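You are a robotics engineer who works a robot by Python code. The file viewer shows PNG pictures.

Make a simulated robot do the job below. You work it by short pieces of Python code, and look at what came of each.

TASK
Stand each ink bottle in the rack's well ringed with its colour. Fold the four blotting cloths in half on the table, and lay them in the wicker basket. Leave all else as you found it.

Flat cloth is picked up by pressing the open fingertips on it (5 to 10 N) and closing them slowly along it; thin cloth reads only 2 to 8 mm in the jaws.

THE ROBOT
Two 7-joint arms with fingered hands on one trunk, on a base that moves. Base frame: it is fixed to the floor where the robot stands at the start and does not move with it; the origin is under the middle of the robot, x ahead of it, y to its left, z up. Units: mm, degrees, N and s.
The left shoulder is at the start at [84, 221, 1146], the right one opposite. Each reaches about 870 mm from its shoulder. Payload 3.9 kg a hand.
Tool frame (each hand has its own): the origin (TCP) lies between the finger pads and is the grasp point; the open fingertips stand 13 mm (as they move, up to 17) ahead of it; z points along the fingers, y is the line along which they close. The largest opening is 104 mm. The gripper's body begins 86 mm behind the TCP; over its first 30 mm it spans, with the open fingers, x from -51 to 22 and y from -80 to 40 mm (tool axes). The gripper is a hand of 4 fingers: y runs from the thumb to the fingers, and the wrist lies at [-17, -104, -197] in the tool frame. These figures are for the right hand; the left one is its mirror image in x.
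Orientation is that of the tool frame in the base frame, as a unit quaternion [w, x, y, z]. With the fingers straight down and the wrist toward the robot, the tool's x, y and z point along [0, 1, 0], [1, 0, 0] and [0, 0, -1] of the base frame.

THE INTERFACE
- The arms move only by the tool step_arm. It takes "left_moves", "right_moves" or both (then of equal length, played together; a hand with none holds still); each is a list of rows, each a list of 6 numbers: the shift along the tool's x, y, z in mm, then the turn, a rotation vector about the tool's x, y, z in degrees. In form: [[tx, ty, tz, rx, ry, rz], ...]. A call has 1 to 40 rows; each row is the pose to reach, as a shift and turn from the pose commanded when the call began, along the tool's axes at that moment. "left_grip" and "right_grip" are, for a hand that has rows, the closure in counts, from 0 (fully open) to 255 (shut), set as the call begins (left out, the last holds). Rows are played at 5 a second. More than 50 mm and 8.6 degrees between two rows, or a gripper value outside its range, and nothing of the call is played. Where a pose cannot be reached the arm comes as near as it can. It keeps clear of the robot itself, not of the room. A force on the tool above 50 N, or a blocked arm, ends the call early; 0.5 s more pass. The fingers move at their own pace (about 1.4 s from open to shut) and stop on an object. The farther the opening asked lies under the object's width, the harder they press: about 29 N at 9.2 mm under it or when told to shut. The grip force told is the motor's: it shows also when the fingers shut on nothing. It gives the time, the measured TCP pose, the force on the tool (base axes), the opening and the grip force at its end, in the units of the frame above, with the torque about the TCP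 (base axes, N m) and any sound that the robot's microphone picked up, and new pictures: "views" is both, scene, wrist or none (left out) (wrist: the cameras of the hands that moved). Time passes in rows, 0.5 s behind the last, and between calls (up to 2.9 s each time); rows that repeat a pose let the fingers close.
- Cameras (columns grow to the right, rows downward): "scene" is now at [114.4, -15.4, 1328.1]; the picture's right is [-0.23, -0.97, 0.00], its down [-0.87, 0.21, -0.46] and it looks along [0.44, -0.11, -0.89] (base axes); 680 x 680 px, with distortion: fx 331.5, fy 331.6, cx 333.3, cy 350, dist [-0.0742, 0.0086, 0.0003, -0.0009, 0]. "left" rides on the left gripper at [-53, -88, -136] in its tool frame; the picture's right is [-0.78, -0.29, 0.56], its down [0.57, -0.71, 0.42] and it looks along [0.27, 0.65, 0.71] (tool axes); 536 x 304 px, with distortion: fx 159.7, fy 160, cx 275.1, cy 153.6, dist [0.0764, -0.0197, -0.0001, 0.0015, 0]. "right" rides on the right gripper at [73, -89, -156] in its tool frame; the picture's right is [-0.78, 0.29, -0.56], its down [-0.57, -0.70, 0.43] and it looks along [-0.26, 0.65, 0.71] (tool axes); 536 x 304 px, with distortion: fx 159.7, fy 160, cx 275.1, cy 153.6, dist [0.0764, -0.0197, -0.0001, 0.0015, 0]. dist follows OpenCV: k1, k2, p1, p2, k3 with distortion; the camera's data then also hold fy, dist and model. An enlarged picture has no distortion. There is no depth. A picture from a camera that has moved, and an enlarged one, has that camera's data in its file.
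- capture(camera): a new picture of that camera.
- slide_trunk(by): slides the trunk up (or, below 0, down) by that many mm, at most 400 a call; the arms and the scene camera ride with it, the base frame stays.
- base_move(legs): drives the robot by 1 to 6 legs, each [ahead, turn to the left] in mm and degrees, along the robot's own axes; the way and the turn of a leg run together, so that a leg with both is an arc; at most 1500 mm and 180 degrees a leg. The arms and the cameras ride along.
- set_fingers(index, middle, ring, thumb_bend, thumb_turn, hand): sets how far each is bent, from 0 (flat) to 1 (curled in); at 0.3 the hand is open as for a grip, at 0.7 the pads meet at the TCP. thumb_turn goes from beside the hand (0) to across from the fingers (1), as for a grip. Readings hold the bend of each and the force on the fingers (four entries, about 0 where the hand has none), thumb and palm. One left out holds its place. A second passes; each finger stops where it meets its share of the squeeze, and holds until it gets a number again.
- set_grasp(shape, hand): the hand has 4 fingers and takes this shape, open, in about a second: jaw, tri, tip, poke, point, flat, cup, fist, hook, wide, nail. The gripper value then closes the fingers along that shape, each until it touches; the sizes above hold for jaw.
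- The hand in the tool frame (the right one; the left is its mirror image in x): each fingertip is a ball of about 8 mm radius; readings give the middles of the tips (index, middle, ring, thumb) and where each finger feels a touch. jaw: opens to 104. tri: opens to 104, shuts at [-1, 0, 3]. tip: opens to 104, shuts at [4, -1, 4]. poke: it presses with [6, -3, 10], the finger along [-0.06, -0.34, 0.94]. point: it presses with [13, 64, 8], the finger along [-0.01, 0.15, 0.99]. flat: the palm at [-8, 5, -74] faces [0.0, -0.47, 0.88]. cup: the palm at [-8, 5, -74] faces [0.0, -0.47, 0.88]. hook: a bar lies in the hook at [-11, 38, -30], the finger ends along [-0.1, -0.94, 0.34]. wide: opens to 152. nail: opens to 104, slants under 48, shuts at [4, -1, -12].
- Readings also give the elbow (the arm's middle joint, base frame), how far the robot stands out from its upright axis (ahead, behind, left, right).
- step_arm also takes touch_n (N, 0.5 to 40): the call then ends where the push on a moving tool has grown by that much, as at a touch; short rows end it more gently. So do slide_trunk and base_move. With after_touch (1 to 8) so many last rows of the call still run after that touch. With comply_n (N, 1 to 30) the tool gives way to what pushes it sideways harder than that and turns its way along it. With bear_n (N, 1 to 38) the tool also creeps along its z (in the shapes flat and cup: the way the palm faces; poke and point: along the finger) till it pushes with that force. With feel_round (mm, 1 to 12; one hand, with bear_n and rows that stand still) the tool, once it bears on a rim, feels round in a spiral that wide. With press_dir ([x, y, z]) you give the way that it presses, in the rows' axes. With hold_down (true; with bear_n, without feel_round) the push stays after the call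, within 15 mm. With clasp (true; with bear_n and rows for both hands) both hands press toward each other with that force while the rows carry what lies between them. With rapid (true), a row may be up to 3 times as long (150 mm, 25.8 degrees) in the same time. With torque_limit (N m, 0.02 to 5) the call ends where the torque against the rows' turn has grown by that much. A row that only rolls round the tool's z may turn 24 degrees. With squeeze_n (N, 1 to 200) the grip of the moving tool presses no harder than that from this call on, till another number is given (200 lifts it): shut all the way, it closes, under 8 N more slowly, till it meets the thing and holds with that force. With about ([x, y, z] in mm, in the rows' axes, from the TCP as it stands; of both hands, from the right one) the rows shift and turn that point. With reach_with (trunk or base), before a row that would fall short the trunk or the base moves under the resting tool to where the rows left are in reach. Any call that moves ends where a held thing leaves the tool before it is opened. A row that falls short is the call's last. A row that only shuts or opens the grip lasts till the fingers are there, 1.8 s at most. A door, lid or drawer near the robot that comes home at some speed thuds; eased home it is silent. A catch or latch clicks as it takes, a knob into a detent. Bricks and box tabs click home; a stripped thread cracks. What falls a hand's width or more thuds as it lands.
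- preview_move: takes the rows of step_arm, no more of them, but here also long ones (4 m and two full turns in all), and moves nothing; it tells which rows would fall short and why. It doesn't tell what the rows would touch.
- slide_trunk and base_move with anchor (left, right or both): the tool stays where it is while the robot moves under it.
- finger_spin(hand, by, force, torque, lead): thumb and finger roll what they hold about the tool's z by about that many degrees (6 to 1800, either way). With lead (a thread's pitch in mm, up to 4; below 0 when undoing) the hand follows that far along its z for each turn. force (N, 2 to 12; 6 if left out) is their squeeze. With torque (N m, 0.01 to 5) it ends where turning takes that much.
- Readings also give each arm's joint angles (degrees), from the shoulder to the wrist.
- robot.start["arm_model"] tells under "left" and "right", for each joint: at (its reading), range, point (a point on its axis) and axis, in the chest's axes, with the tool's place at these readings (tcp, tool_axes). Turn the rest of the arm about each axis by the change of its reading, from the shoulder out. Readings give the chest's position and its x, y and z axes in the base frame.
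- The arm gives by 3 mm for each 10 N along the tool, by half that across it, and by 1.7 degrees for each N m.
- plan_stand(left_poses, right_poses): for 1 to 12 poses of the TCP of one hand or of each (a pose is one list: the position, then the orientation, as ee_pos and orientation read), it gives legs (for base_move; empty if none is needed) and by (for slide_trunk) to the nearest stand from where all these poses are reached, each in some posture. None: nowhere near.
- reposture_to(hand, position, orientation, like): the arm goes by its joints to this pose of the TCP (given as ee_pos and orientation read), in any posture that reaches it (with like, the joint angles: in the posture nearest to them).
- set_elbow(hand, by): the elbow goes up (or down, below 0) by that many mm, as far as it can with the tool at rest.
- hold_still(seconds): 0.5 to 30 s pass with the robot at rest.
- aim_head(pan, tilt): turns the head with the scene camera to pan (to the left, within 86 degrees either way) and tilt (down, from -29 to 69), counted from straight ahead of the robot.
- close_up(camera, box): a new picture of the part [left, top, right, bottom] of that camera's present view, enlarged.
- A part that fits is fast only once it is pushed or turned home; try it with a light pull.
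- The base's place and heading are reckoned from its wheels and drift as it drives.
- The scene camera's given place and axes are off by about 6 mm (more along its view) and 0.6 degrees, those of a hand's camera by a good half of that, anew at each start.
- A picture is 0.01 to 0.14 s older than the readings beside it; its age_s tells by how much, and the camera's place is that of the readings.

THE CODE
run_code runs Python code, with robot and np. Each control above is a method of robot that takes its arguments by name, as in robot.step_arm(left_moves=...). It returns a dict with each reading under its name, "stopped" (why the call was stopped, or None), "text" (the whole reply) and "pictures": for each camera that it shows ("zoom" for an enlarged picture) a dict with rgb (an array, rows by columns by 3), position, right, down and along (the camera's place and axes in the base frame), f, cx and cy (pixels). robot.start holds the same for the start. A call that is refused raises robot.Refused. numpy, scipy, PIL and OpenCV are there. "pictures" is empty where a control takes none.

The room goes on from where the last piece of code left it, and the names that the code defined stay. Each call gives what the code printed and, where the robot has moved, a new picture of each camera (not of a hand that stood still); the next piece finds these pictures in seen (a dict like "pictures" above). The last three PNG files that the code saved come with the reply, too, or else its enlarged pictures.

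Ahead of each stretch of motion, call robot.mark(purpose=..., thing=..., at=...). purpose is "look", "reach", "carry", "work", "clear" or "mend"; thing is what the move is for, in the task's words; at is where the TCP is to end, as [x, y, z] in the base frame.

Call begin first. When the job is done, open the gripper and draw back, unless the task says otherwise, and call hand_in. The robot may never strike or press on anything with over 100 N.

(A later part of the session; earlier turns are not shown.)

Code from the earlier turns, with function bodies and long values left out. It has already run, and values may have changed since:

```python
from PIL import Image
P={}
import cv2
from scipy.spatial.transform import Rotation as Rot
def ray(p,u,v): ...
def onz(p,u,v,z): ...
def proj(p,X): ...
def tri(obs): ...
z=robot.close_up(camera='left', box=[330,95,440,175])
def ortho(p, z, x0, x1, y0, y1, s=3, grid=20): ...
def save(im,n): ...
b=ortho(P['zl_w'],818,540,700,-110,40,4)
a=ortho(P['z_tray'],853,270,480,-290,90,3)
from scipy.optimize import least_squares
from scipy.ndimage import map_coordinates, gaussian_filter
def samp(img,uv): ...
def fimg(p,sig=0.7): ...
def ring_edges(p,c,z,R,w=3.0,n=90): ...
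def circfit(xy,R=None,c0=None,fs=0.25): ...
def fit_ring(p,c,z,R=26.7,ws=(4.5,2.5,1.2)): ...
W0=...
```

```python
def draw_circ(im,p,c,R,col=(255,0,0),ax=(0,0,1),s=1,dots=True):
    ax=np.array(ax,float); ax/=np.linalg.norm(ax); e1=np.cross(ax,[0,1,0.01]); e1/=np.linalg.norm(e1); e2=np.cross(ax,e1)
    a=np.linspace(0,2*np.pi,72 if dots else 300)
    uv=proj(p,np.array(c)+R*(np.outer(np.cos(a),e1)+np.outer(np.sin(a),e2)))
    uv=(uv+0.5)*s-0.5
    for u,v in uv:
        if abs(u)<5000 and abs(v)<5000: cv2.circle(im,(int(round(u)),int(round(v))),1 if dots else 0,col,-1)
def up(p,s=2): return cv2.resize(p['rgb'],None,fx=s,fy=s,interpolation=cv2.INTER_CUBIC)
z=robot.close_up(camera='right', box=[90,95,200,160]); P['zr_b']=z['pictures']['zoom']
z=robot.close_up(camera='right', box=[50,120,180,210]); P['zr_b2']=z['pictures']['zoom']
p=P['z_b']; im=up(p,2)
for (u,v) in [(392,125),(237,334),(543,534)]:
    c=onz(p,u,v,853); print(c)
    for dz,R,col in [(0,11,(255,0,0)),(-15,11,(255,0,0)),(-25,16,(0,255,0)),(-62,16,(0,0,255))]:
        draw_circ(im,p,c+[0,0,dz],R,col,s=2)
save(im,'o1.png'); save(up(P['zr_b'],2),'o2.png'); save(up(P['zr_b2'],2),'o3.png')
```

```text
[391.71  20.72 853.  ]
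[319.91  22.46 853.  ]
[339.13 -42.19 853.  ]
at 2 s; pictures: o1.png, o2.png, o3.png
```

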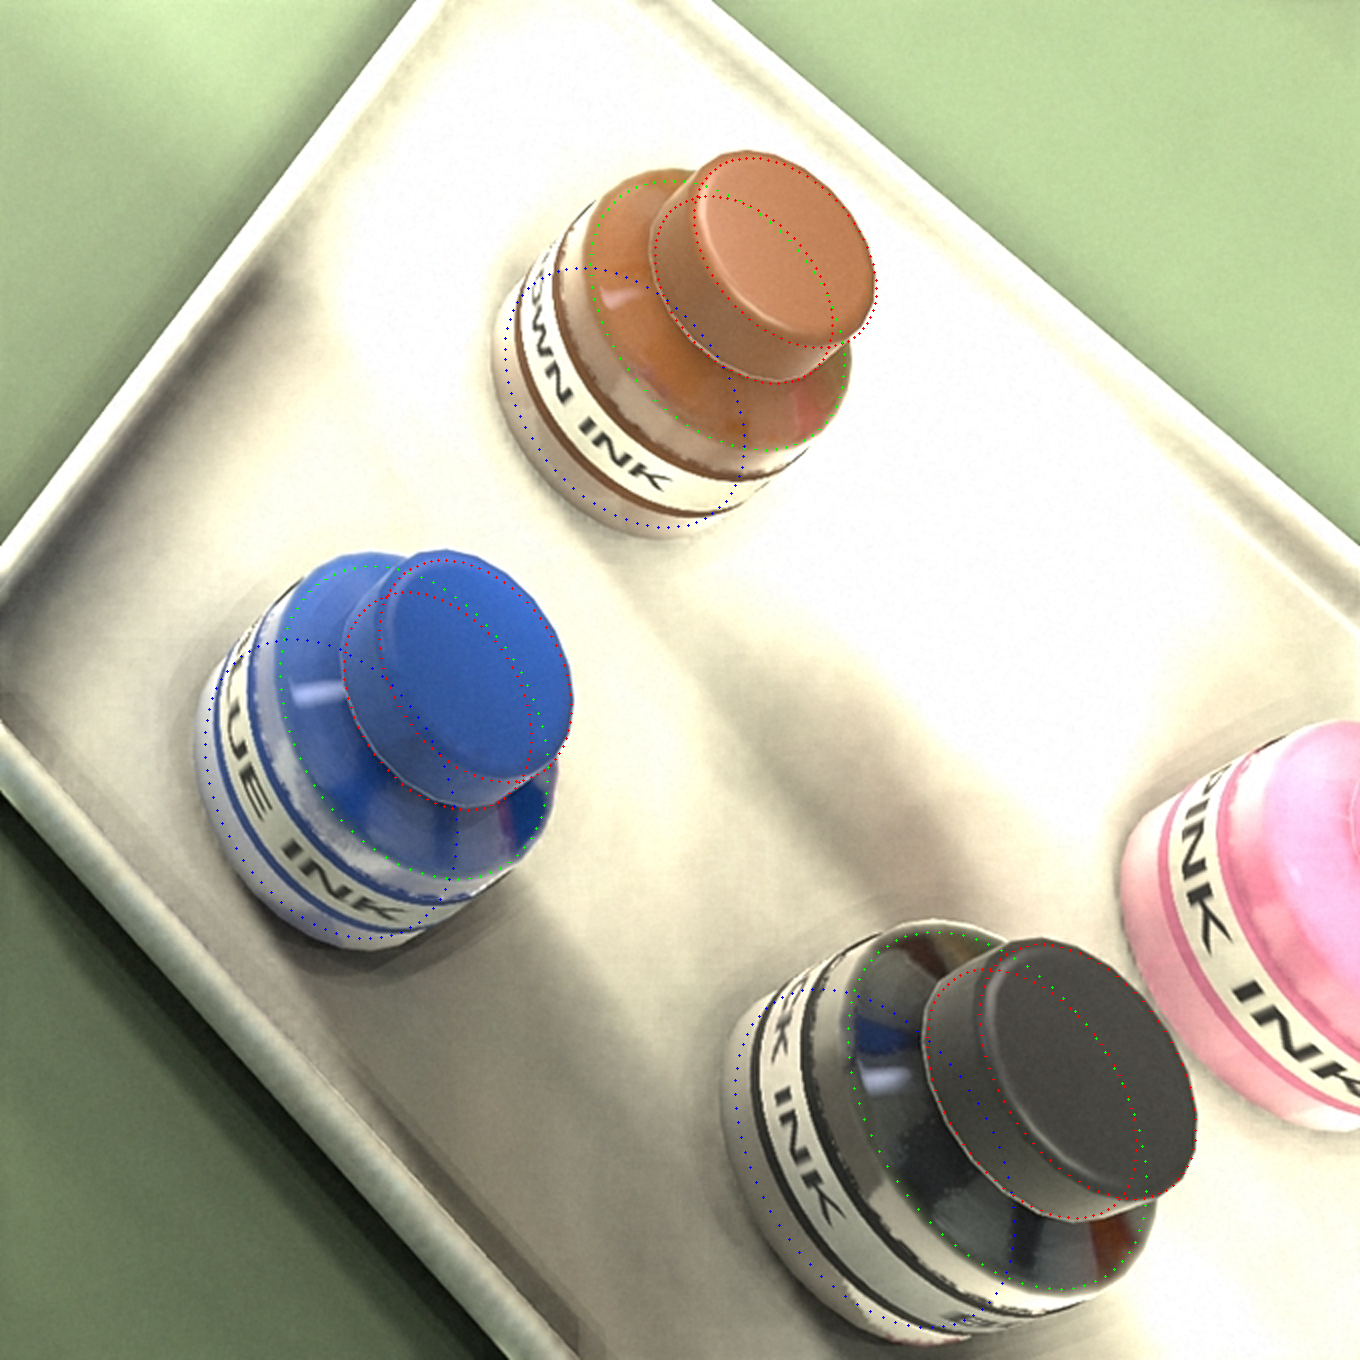

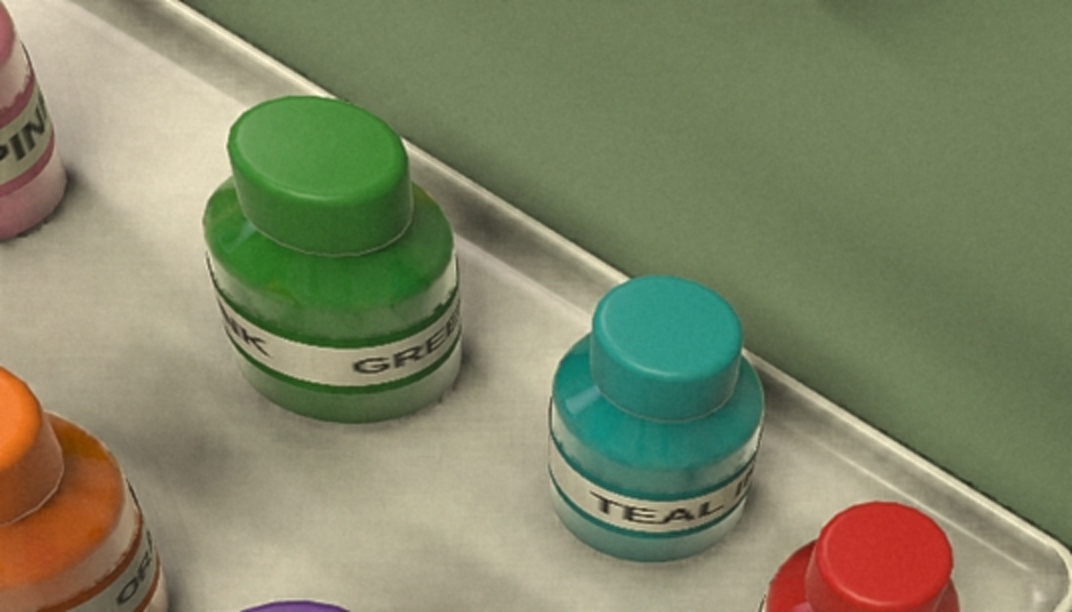

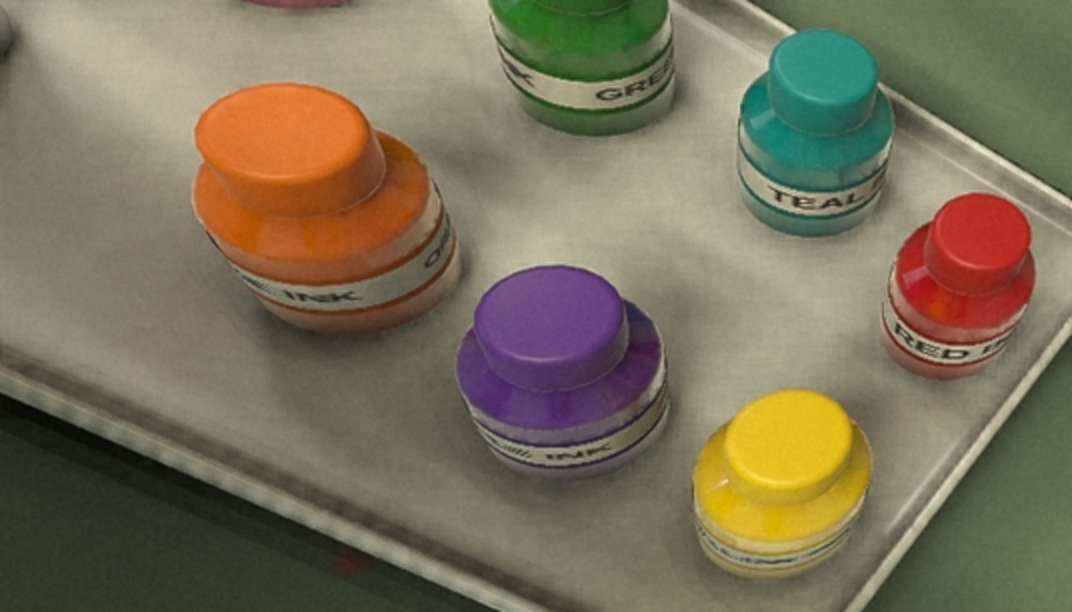

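```python
ST=dict(robot.start)
def upd(r):
    for k,v in r.items():
        if k not in('pictures',): ST[k]=v
    return r
def q2R(q): return Rot.from_quat([q[1],q[2],q[3],q[0]]).as_matrix()
def R2q(R):
    q=Rot.from_matrix(R).as_quat(); return [q[3],q[0],q[1],q[2]]
RD=np.array([[0,1,0],[1,0,0],[0,0,-1.]]).T
def Rz(a): return Rot.from_euler('z',a,degrees=True).as_matrix()
def Ry(a): return Rot.from_euler('y',a,degrees=True).as_matrix()
def Rx(a): return Rot.from_euler('x',a,degrees=True).as_matrix()
def pose(h): return np.array(ST[h+'_ee_pos'],float), q2R(ST[h+'_orientation'])
def rows_from(p0,R0,poses):
    return [list(map(float,np.r_[R0.T@(np.array(p)-p0), Rot.from_matrix(R0.T@R).as_rotvec(degrees=True)])) for p,R in poses]
for h in ['left','right']:
    p0,R0=pose(h)
    if h=='left': T=[(321,24,900),(321,24,845),(321,24,910),(604,178,900),(604,178,850),(392,22,900),(392,22,845),(590,-61,900),(650,-65,850),(410,-130,900),(410,-130,845),(342,-190,845),(342,-240,845)]
    else: T=[(342,-240,900),(342,-240,845),(342,-240,910),(590,-61,900),(650,-65,850),(657,55,900),(660,114,900),(664,174,900),(664,174,850),(321,24,900),(321,24,845)]
    r=robot.preview_move(**{h+'_moves':rows_from(p0,R0,[(t,RD) for t in T])})
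    print(h,r['text'])
```

```text
left left hand would fall short: row 1, 2, 3 (row 1: the arm would meet the robot's body; short by 25.0 mm and 0.0 degrees; another posture of the arm reaches the last pose; with reach_with the robot looks for a place from which the rows are in reach)
left fingertips at the last pose, as now bent (base frame): [[401.0, -252.0, 842.0], [402.0, -229.0, 841.0], [402.0, -205.0, 845.0], [282.0, -240.0, 844.0]]
right right hand would fall short: row 1, 2, 3, 4, 5, 6, 7, 8, 9, 10, 11 (row 1: joint 4, 6, 7 at its end (1 is at the shoulder); short by 115.0 mm and 0.0 degrees; another posture of the arm reaches the last pose; with reach_with the robot looks for a place from which the rows are in reach)
right fingertips at the last pose, as now bent (base frame): [[380.0, 36.0, 842.0], [381.0, 13.0, 841.0], [380.0, -11.0, 845.0], [261.0, 24.0, 844.0]]
at 2 s; pictures: scene
```

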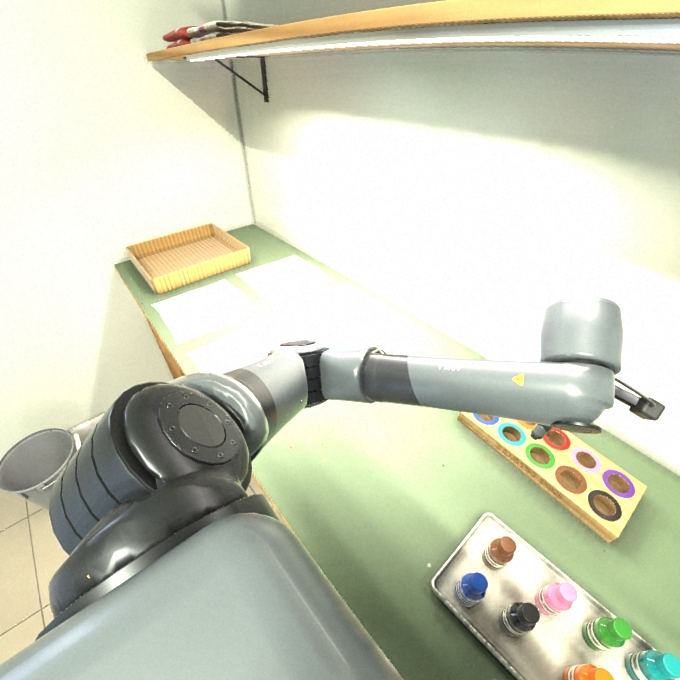

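```python
AM=robot.start['arm_model']
def fk(h,q):
    m=AM[h]; R=np.eye(3); t=np.zeros(3); pts=[]; axs=[]
    for i in range(7):
        a=np.array(m['axis'][i]); a=a/np.linalg.norm(a); p=np.array(m['point'][i])
        pts.append(R@p+t); axs.append(R@a)
        Ri=Rot.from_rotvec(a*np.radians(q[i]-m['at'][i])).as_matrix(); ti=p-Ri@p
        t=R@ti+t; R=R@Ri
    return R@np.array(m['tcp'])+t, R@np.array(m['tool_axes']).T, np.array(pts), np.array(axs)
def ik(h,p,R,q0,chest=(0,0,1140.7),wreg=0.02,margin=3):
    lo,hi=np.array(AM[h]['range']).T; q0=np.clip(q0,lo+margin+.01,hi-margin-.01)
    pt=np.array(p)-np.array(chest)
    def f(q):
        a,b,_,_=fk(h,q); return np.r_[a-pt,3*Rot.from_matrix(R.T@b).as_rotvec(degrees=True),wreg*(q-q0)]
    r=least_squares(f,q0,bounds=(lo+margin,hi-margin)); return r.x,np.linalg.norm(r.fun[:6])
for h in ['left','right']:
    a,b,pts,_=fk(h,ST[h+'_joint angles']); print(a+[0,0,1140.7],pts[3]+[0,0,1140.7])
B0={'brown':(393,23),'blue':(321,24.5),'black':(340.5,-39.5),'pink':(399,-62),'green':(411,-129),'teal':(417.5,-185.5),'red':(402,-239.5),'orange':(343.5,-132.5),'purple':(337,-189),'yellow':(338,-240)}
h='left'; p0,R0=pose(h)
for yaw in [0,-20,-35,-50,-65]:
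    out=[]
    for k in B0:
        b=B0[k]; w=W0[k]; R=Rz(yaw)@RD
        T=[(*b,900),(*b,845),(*b,915),(*w,915),(*w,850)]
        r=robot.preview_move(left_moves=rows_from(p0,R0,[(t,R) for t in T]))
        t=r['text'].split('\n')[0]
        out.append((k,'ok' if 'fall short' not in t else t[27:110]))
    print(yaw,[o for o in out if o[1]!='ok'])
```

```text
[571.84  80.9  945.83] [291.08 362.55 998.78]
[ 355.66 -359.93  991.88] [  73.06 -374.5   892.72]
0 [('blue', " row 1, 2, 3 (row 1: the arm would meet the robot's body; short by 25.0 mm and 0.0 "), ('black', ' row 3 (row 3: joint 4, 6 at its end (1 is at the shoulder); short by 4.0 mm and 0.')]
-20 [('blue', " row 1, 2, 3, 4 (row 1: the arm would meet the robot's body; short by 45.0 mm and 3")]
-35 [('blue', " row 1, 2, 3, 4 (row 1: the arm would meet the robot's body; short by 53.0 mm and 7")]
-50 [('blue', " row 1, 2, 3, 4 (row 1: the arm would meet the robot's body; short by 53.0 mm and 1")]
-65 [('blue', " row 1, 2, 3, 4 (row 1: the arm would meet the robot's body; short by 49.0 mm and 1")]
at 2 s; pictures: scene
```

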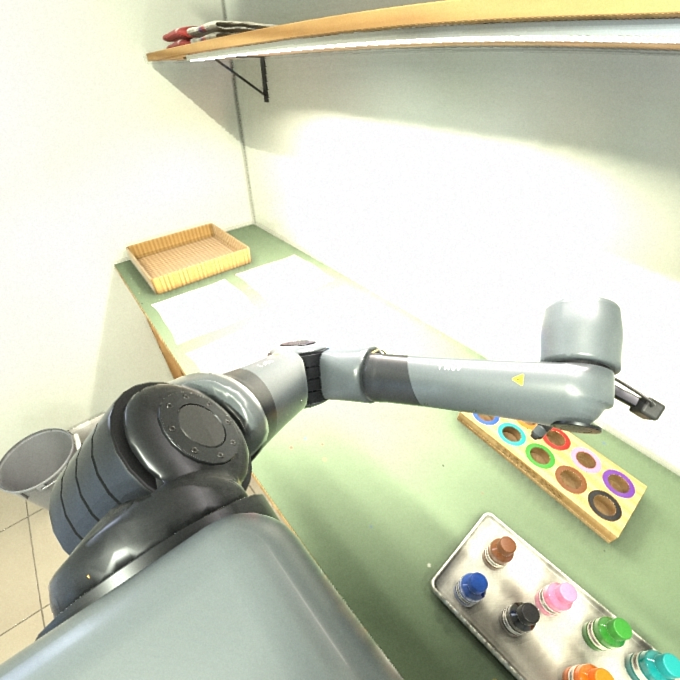

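```python
h='left'; p0,R0=pose(h)
for dz in [60,100,140]:
  for yaw in [0,-15,-30]:
    out=[]
    for k in B0:
        b=B0[k]; w=W0[k]; R=Rz(yaw)@RD
        T=[(500,60,930-dz),(*b,915-dz),(*b,845-dz),(*b,920-dz),(*w,920-dz),(*w,850-dz)]
        r=robot.preview_move(left_moves=rows_from(p0,R0,[(t,R) for t in T]))
        t=r['text'].split('\n')[0]
        out.append((k,'ok' if 'fall short' not in t else t[27:125]))
    print(dz,yaw,[o for o in out if o[1]!='ok'])
q=np.array(ST['left_joint angles'])
for k in B0:
    for nm,t in [('b',(*B0[k],845)),('w',(*W0[k],850))]:
        qq,e=ik('left',t,Rz(-15)@RD,q,chest=(0,0,1240.7)); print(k,nm,qq.round(0),round(e,1))
```

```text
60 0 [('blue', " row 2, 3, 4 (row 2: the arm would meet the robot's body; short by 4.0 mm and 0.0 degrees; another")]
60 -15 [('blue', " row 2, 3, 4 (row 2: the arm would meet the robot's body; short by 27.0 mm and 0.0 degrees; anothe")]
60 -30 [('blue', " row 2, 3, 4, 5 (row 2: the arm would meet the robot's body; short by 40.0 mm and 0.0 degrees; ano")]
100 0 []
100 -15 [('blue', " row 4 (row 4: the arm would meet the robot's body; short by 4.0 mm and 0.0 degrees; another postu")]
100 -30 [('blue', " row 2, 4 (row 2: the arm would meet the robot's body; short by 13.0 mm and 0.0 degrees; another p")]
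140 0 []
140 -15 []
140 -30 []
brown b [ 20.  43. -71. 128.  -4. -76.  70.] 0.0
brown w [ 39.  28. -60.  93.  18. -65.  55.] 0.0
blue b [ 15.  45. -80. 135. -14. -80.  75.] 0.0
blue w [ 27.  48. -47. 102.  30. -55.  40.] 0.0
black b [ 24.  33. -83. 126.  -9. -86.  78.] 0.0
black w [ 43.  20. -64.  87.  16. -66.  59.] 0.0
pink b [ 29.  28. -77. 117.  -2. -83.  75.] 0.0
pink w [ 46.  22. -59.  78.  23. -59.  50.] 0.0
green b [ 36.  16. -79. 106.   1. -84.  77.] 0.0
green w [ 35.  35. -56.  98.  20. -62.  51.] 0.0
teal b [ 41.   6. -80.  94.   4. -83.  80.] 0.0
teal w [ 31.  42. -51. 101.  24. -59.  46.] 0.0
red b [ 44.  -4. -83.  84.   5. -83.  83.] 0.0
red w [ 42.  30. -55.  83.  26. -58.  45.] 0.0
orange b [ 33.  15. -86. 112.  -4. -90.  83.] 0.0
orange w [ 39.  36. -51.  86.  30. -55.  40.] 0.0
purple b [ 37.   5. -88. 102.  -2. -91.  86.] 0.0
purple w [ 50.  14. -62.  71.  21. -60.  54.] 0.0
yellow b [ 41.  -5. -88.  91.   2. -90.  88.] 0.0
yellow w [ 36.  41. -48.  87.  35. -53.  33.] 0.0
at 2 s; pictures: scene
```

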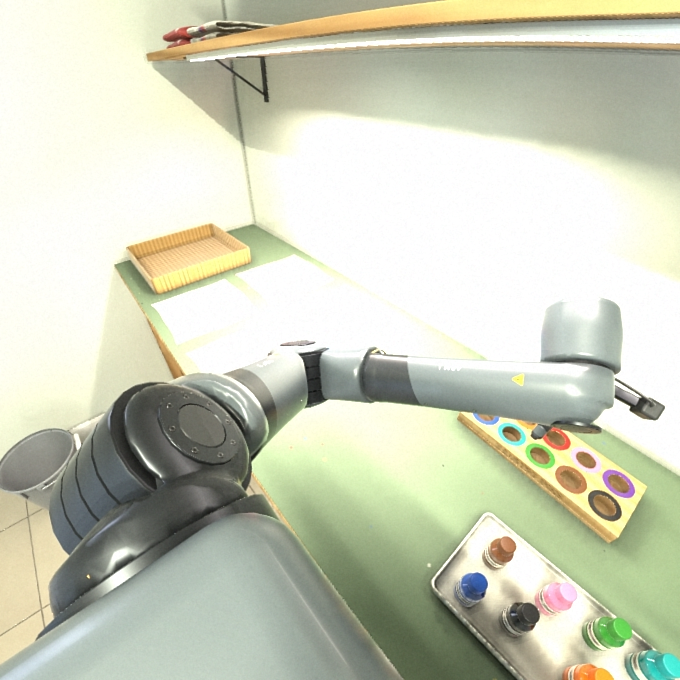

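```python
def brief(r,hs=('left',)):
    upd(r)
    s=f"t={r.get('clock')} stopped={r.get('stopped')}"
    for h in hs:
        s+=f"\n {h}: pos {r[h+'_ee_pos']} q {r[h+'_orientation']} F {r[h+'_ft_force']} M {r[h+'_moment']} w {r[h+'_grip_width']} gf {r[h+'_gripper_force']}\n   tips {r[h+'_fingertips']} ff {r[h+'_finger forces']} j {r[h+'_joint angles']}"
    known=set(robot.start.keys())
    for k in r:
        if k not in known: s+=f"\n  {k}: {r[k]}"
    print(s); return r
def zoom(cam,box):
    return robot.close_up(camera=cam,box=[float(b) for b in box])['pictures']['zoom']
robot.mark(purpose='reach', thing='pink ink bottle', at=[399,-62,900])
r=upd(robot.aim_head(pan=0,tilt=56)); P['s2']=r['pictures']['scene']
def boxof(p,X,pad=4):
    uv=proj(p,X); H,W=p['rgb'].shape[:2]
    return [max(0,uv[:,0].min()-pad),max(0,uv[:,1].min()-pad),min(W-1,uv[:,0].max()+pad),min(H-1,uv[:,1].max()+pad)]
RACK=[(555,-98,818),(690,-104,818),(705,210,818),(570,215,818),(555,-98,788)]
TRAY=[(300,45,790),(440,45,855),(440,-260,855),(310,-260,790)]
P['s2_rack']=zoom('scene',boxof(P['s2'],RACK)); P['s2_tray']=zoom('scene',boxof(P['s2'],TRAY))
r=brief(robot.slide_trunk(by=130,anchor='left'),('left','right')); print(r['chest position'])
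r=brief(robot.set_grasp(shape='tri',hand='left')); print(r['left_bend'])
P['s3']=robot.capture(camera='scene')['pictures']['scene']; P['l3']=robot.capture(camera='left')['pictures']['left']
P['s3_rack']=zoom('scene',boxof(P['s3'],RACK)); P['s3_tray']=zoom('scene',boxof(P['s3'],TRAY)); P['l3_rack']=zoom('left',boxof(P['l3'],RACK))
```

```text
t=5.8 stopped=None
 left: pos [572.1, 80.9, 945.4] q [-0.004, 0.708, 0.706, -0.001] F [0.0, -0.2, 0.3] M [0.03, 0.04, 0.01] w 103.7 gf 0.0
   tips [[-11.5, 58.7, 2.7], [11.2, 60.7, 4.4], [34.6, 60.0, 0.0], [-0.5, -60.5, 1.0]] ff [0.1, 0.0, 0.0, 0.0, 0.0, 0.1] j [34.3, 38.6, -52.3, 110.8, 17.8, -80.2, 64.6]
 right: pos [356.0, -360.0, 1121.1] q [0.004, 0.706, 0.708, 0.004] F [0.1, 0.0, -0.1] M [0.0, 0.01, 0.0] w 103.6 gf 0.0
   tips [[12.1, 59.0, 2.9], [-11.2, 60.5, 3.8], [-35.5, 59.6, -0.3], [1.0, -59.8, 1.2]] ff [0.0, 0.0, 0.0, 0.0, 0.0, 0.0] j [-3.1, 26.7, 50.4, 139.1, -127.1, 114.5, 172.5]
[0.1, -0.1, 1270.9]
t=6.7 stopped=None
 left: pos [572.1, 80.8, 946.1] q [-0.003, 0.708, 0.706, -0.001] F [0.0, 0.0, 0.0] M [0.0, 0.0, 0.0] w 103.7 gf 0.1
   tips [[-11.5, 58.7, 2.7], [11.2, 60.7, 4.4], [30.2, -7.3, -51.1], [-0.5, -60.5, 1.0]] ff [0.0, 0.1, 0.0, 0.0, 0.0, 0.0] j [34.3, 38.6, -52.3, 110.8, 17.9, -80.3, 64.6]
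[0.3, 0.3, 0.93, 0.3, 0.98]
at 7 s; pictures: scene, right, 169_zoom.png, 170_zoom.png, 171_zoom.png
```

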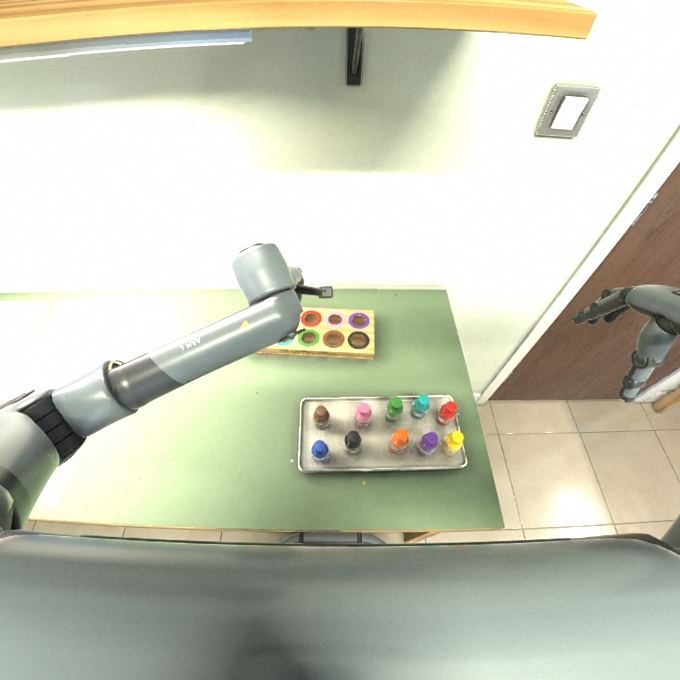

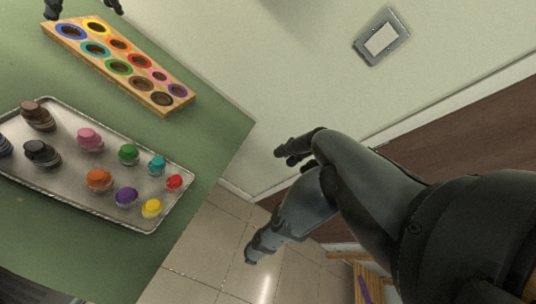

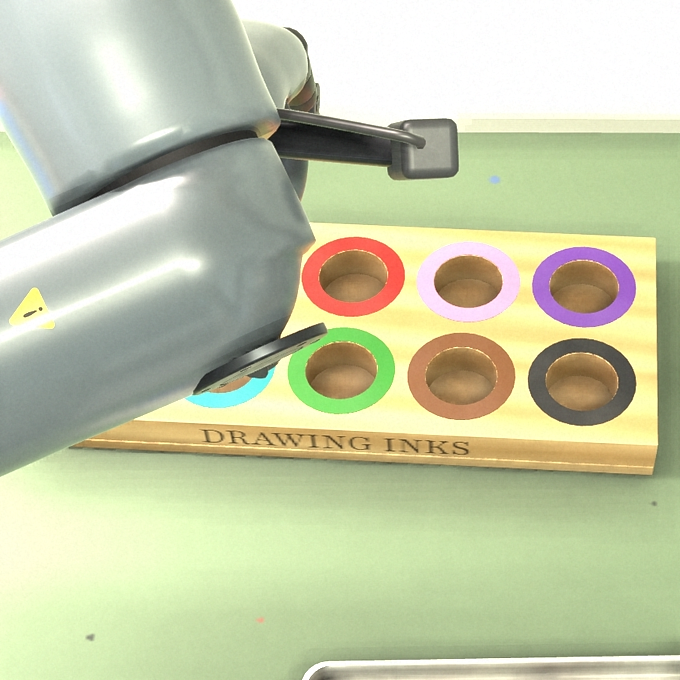

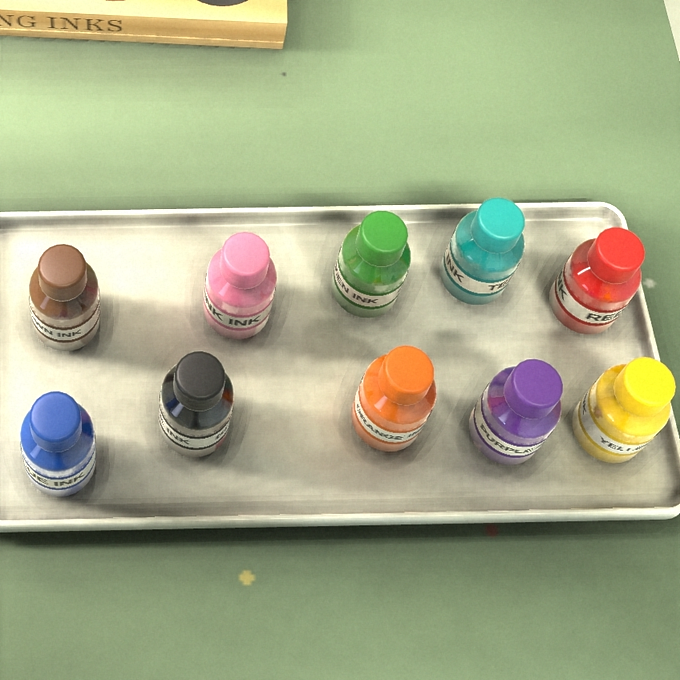

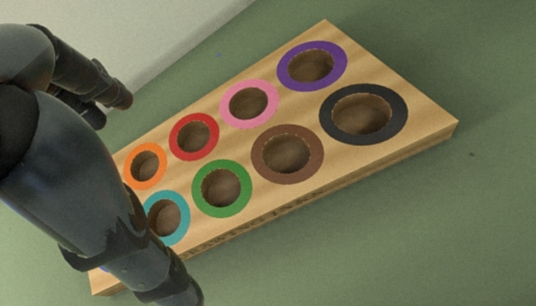

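```python
from scipy.spatial.transform import Slerp
def path(p0,R0,wps,vmax=42,amax=16,rmax=7.0,rad=30,v0=0,vend=0):
    """wps: list of (p,R). rounded polyline, eased; returns list of (p,R) at 5 Hz"""
    Ps=[np.array(p0,float)]+[np.array(w[0],float) for w in wps]; Rs=[R0]+[w[1] for w in wps]
    pts=[Ps[0]]; us=[0.]
    n=len(Ps)
    def seg(a,b,ua,ub):
        for t in np.linspace(0,1,41)[1:]: pts.append(a+(b-a)*t); us.append(ua+(ub-ua)*t)
    cur=Ps[0]; cu=0.
    for i in range(1,n):
        if i<n-1:
            ri=wps[i-1][2] if len(wps[i-1])>2 else rad
            l0=np.linalg.norm(Ps[i]-Ps[i-1])+1e-9; l1=np.linalg.norm(Ps[i+1]-Ps[i])+1e-9
            d0=min(ri,l0*(0.95 if i==1 else 0.5)); d1=min(ri,l1*(0.95 if i==n-2 else 0.5))
            a=Ps[i]+(Ps[i-1]-Ps[i])*d0/l0; b=Ps[i]+(Ps[i+1]-Ps[i])*d1/l1; ua=i-d0/l0; ub=i+d1/l1
            seg(cur,a,cu,ua)
            for t in np.linspace(0,1,31)[1:]:
                pts.append((1-t)**2*a+2*t*(1-t)*Ps[i]+t*t*b); us.append((1-t)**2*ua+2*t*(1-t)*i+t*t*ub)
            cur=b; cu=ub
        else: seg(cur,Ps[i],cu,i)
    pts=np.array(pts); us=np.clip(np.array(us),0,n-1)
    sl=Slerp(np.arange(n),Rot.from_matrix(np.array(Rs))); RR=sl(us)
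    ds=np.maximum(np.linalg.norm(np.diff(pts,axis=0),axis=1),np.degrees((RR[:-1].inv()*RR[1:]).magnitude())*vmax/rmax)+1e-9
    S=np.r_[0,np.cumsum(ds)]; L=S[-1]
    g=np.linspace(0,L,2001); gm=(g[1:]+g[:-1])/2
    v=np.minimum(vmax,np.minimum(np.sqrt(v0**2+2*amax*gm),np.sqrt(vend**2+2*amax*(L-gm))))
    T=np.r_[0,np.cumsum(np.diff(g)/v)]; N=max(1,int(np.ceil(T[-1]-1e-6)))
    s=np.interp(np.linspace(0,T[-1],N+1)[1:],T,g)
    u=np.interp(s,S,us); X=np.stack([np.interp(s,S,pts[:,k]) for k in range(3)],1)
    return [(X[i],sl([u[i]])[0].as_matrix()) for i in range(N)]
def go(h,wps,grip=None,hold=0,pk={},check=True,**kw):
    p0,R0=pose(h); ps=path(p0,R0,wps,**pk); ps+= [ps[-1]]*hold
    rows=rows_from(p0,R0,ps)
    if check:
        t=robot.preview_move(**{h+'_moves':rows})['text']
        if 'fall short' in t: raise RuntimeError(t)
    a={h+'_moves':rows}
    if grip is not None: a[h+'_grip']=int(grip)
    return upd(robot.step_arm(**a,**kw))
P['r3']=seen['right']
P['r3_rack']=zoom('right',boxof(P['r3'],RACK)); P['r3_tray']=zoom('right',boxof(P['r3'],TRAY))
robot.mark(purpose='reach', thing='pink ink bottle', at=[399,-62,893])
r=brief(go('left',[((420,-45,930),RD),((399,-62,893),RD)],grip=140))
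P['l4']=robot.capture(camera='left')['pictures']['left']
P['l4_rack']=zoom('left',boxof(P['l4'],RACK))
def bbox_pts(c,ztop=853,r=20,h=68): return [(c[0]+a*r,c[1]+b*r,z) for a in(-1,1) for b in(-1,1) for z in (ztop+2,ztop-h)]
P['l4_pink']=zoom('left',boxof(P['l4'],bbox_pts(B0['pink'],ztop=885,h=100)))
P['s4']=robot.capture(camera='scene')['pictures']['scene']; P['s4_rack']=zoom('scene',boxof(P['s4'],RACK,12))
```

```text
t=8.9 stopped=None
 left: pos [398.6, -62.2, 892.8] q [-0.002, 0.708, 0.706, 0.001] F [0.0, 0.3, 0.0] M [-0.04, 0.0, -0.01] w 46.1 gf 0.0
   tips [[-10.2, 31.1, 3.2], [10.7, 30.7, 4.3], [29.7, -6.8, -54.6], [0.4, -31.7, 3.3]] ff [0.1, 0.0, 0.0, 0.0, 0.0, 0.0] j [28.4, 21.2, -76.1, 115.5, -5.1, -96.1, 84.1]
  left joints allow a turn about the tool's z of: [280.0, -30.0]
at 9 s; pictures: scene, left, 178_zoom.png, 179_zoom.png, 181_zoom.png
```

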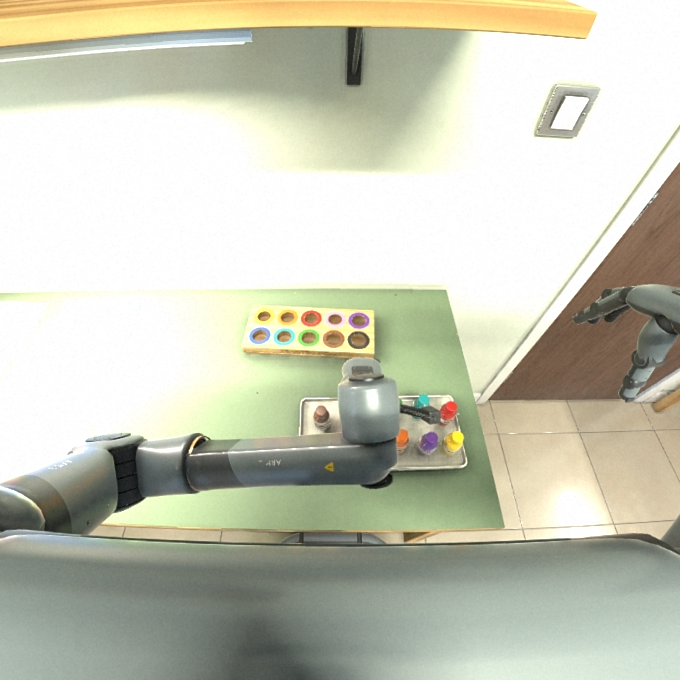

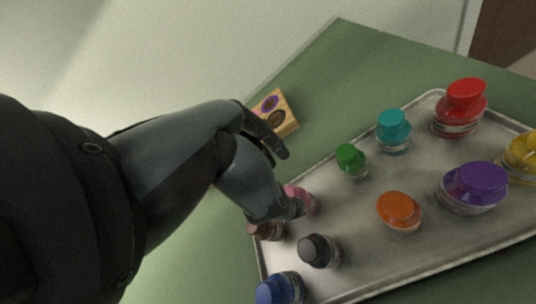

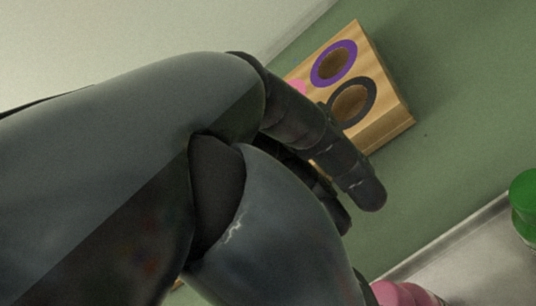

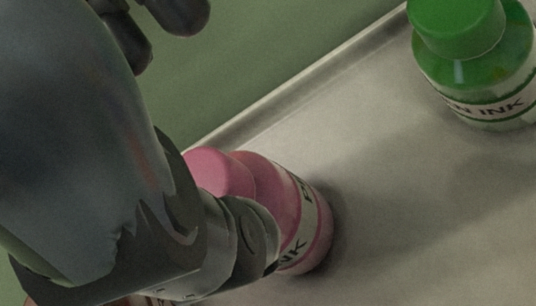

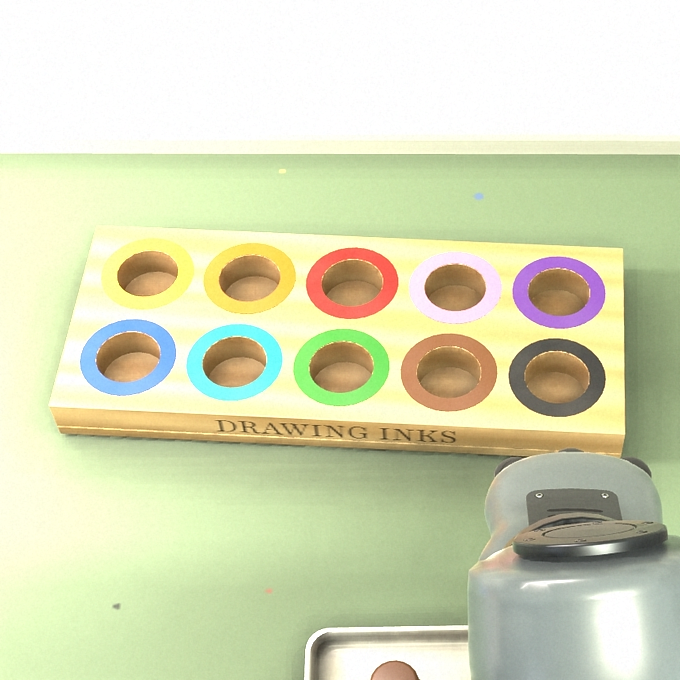

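```python
for k in ['green','orange','black','teal','purple','red','blue']:
    P['l4_'+k]=zoom('left',boxof(P['l4'],bbox_pts(B0[k]),6))
P['r4']=robot.capture(camera='right')['pictures']['right']
P['r4_rack']=zoom('right',boxof(P['r4'],RACK,8))
P['r4_t1']=zoom('right',boxof(P['r4'],bbox_pts(B0['red'])+bbox_pts(B0['yellow'])+bbox_pts(B0['green'])+bbox_pts(B0['orange']),4))
P['r4_t2']=zoom('right',boxof(P['r4'],bbox_pts(B0['pink'],ztop=900,h=115),10))
save(np.vstack([np.hstack([P['l4_'+k]['rgb'] for k in ks]) for ks in [['green','orange'],['black','teal'],['purple','red']]]),'o1.png')
save(np.vstack([np.hstack([P[k]['rgb'] for k in ks]) for ks in [['r4_rack','r4_t1'],['r4_t2','l4_blue']]]),'o2.png')
# unwrap a bottle's side
def unwrap(p,c,R=16.7,s=10):
    a0=np.arctan2(p['position'][1]-c[1],p['position'][0]-c[0]); A=a0+np.linspace(-1.5,1.5,400); Z=-np.arange(0,72,1/s)
    X=np.stack([np.tile(c[0]+R*np.cos(A),len(Z)),np.tile(c[1]+R*np.sin(A),len(Z)),np.repeat(c[2]+Z,len(A))],1)
    uv=proj(p,X).reshape(len(Z),len(A),2).astype(np.float32)
    im=cv2.remap(np.ascontiguousarray(p['rgb']),uv[...,0],uv[...,1],cv2.INTER_CUBIC)
    for z in range(0,72,5): cv2.putText(im,'-'+str(z),(0,z*s+4),0,.35,(255,0,0),1)
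    return im
p=P['z_b']; p2=P['zr_b']
save(np.hstack([unwrap(p,onz(p,390,123,853)),unwrap(p,onz(p,235,331,853)),unwrap(p2,onz(p2,333.5,161,853))]),'o3.png')
```

```text
at 9 s; pictures: o1.png, o2.png, o3.png
```

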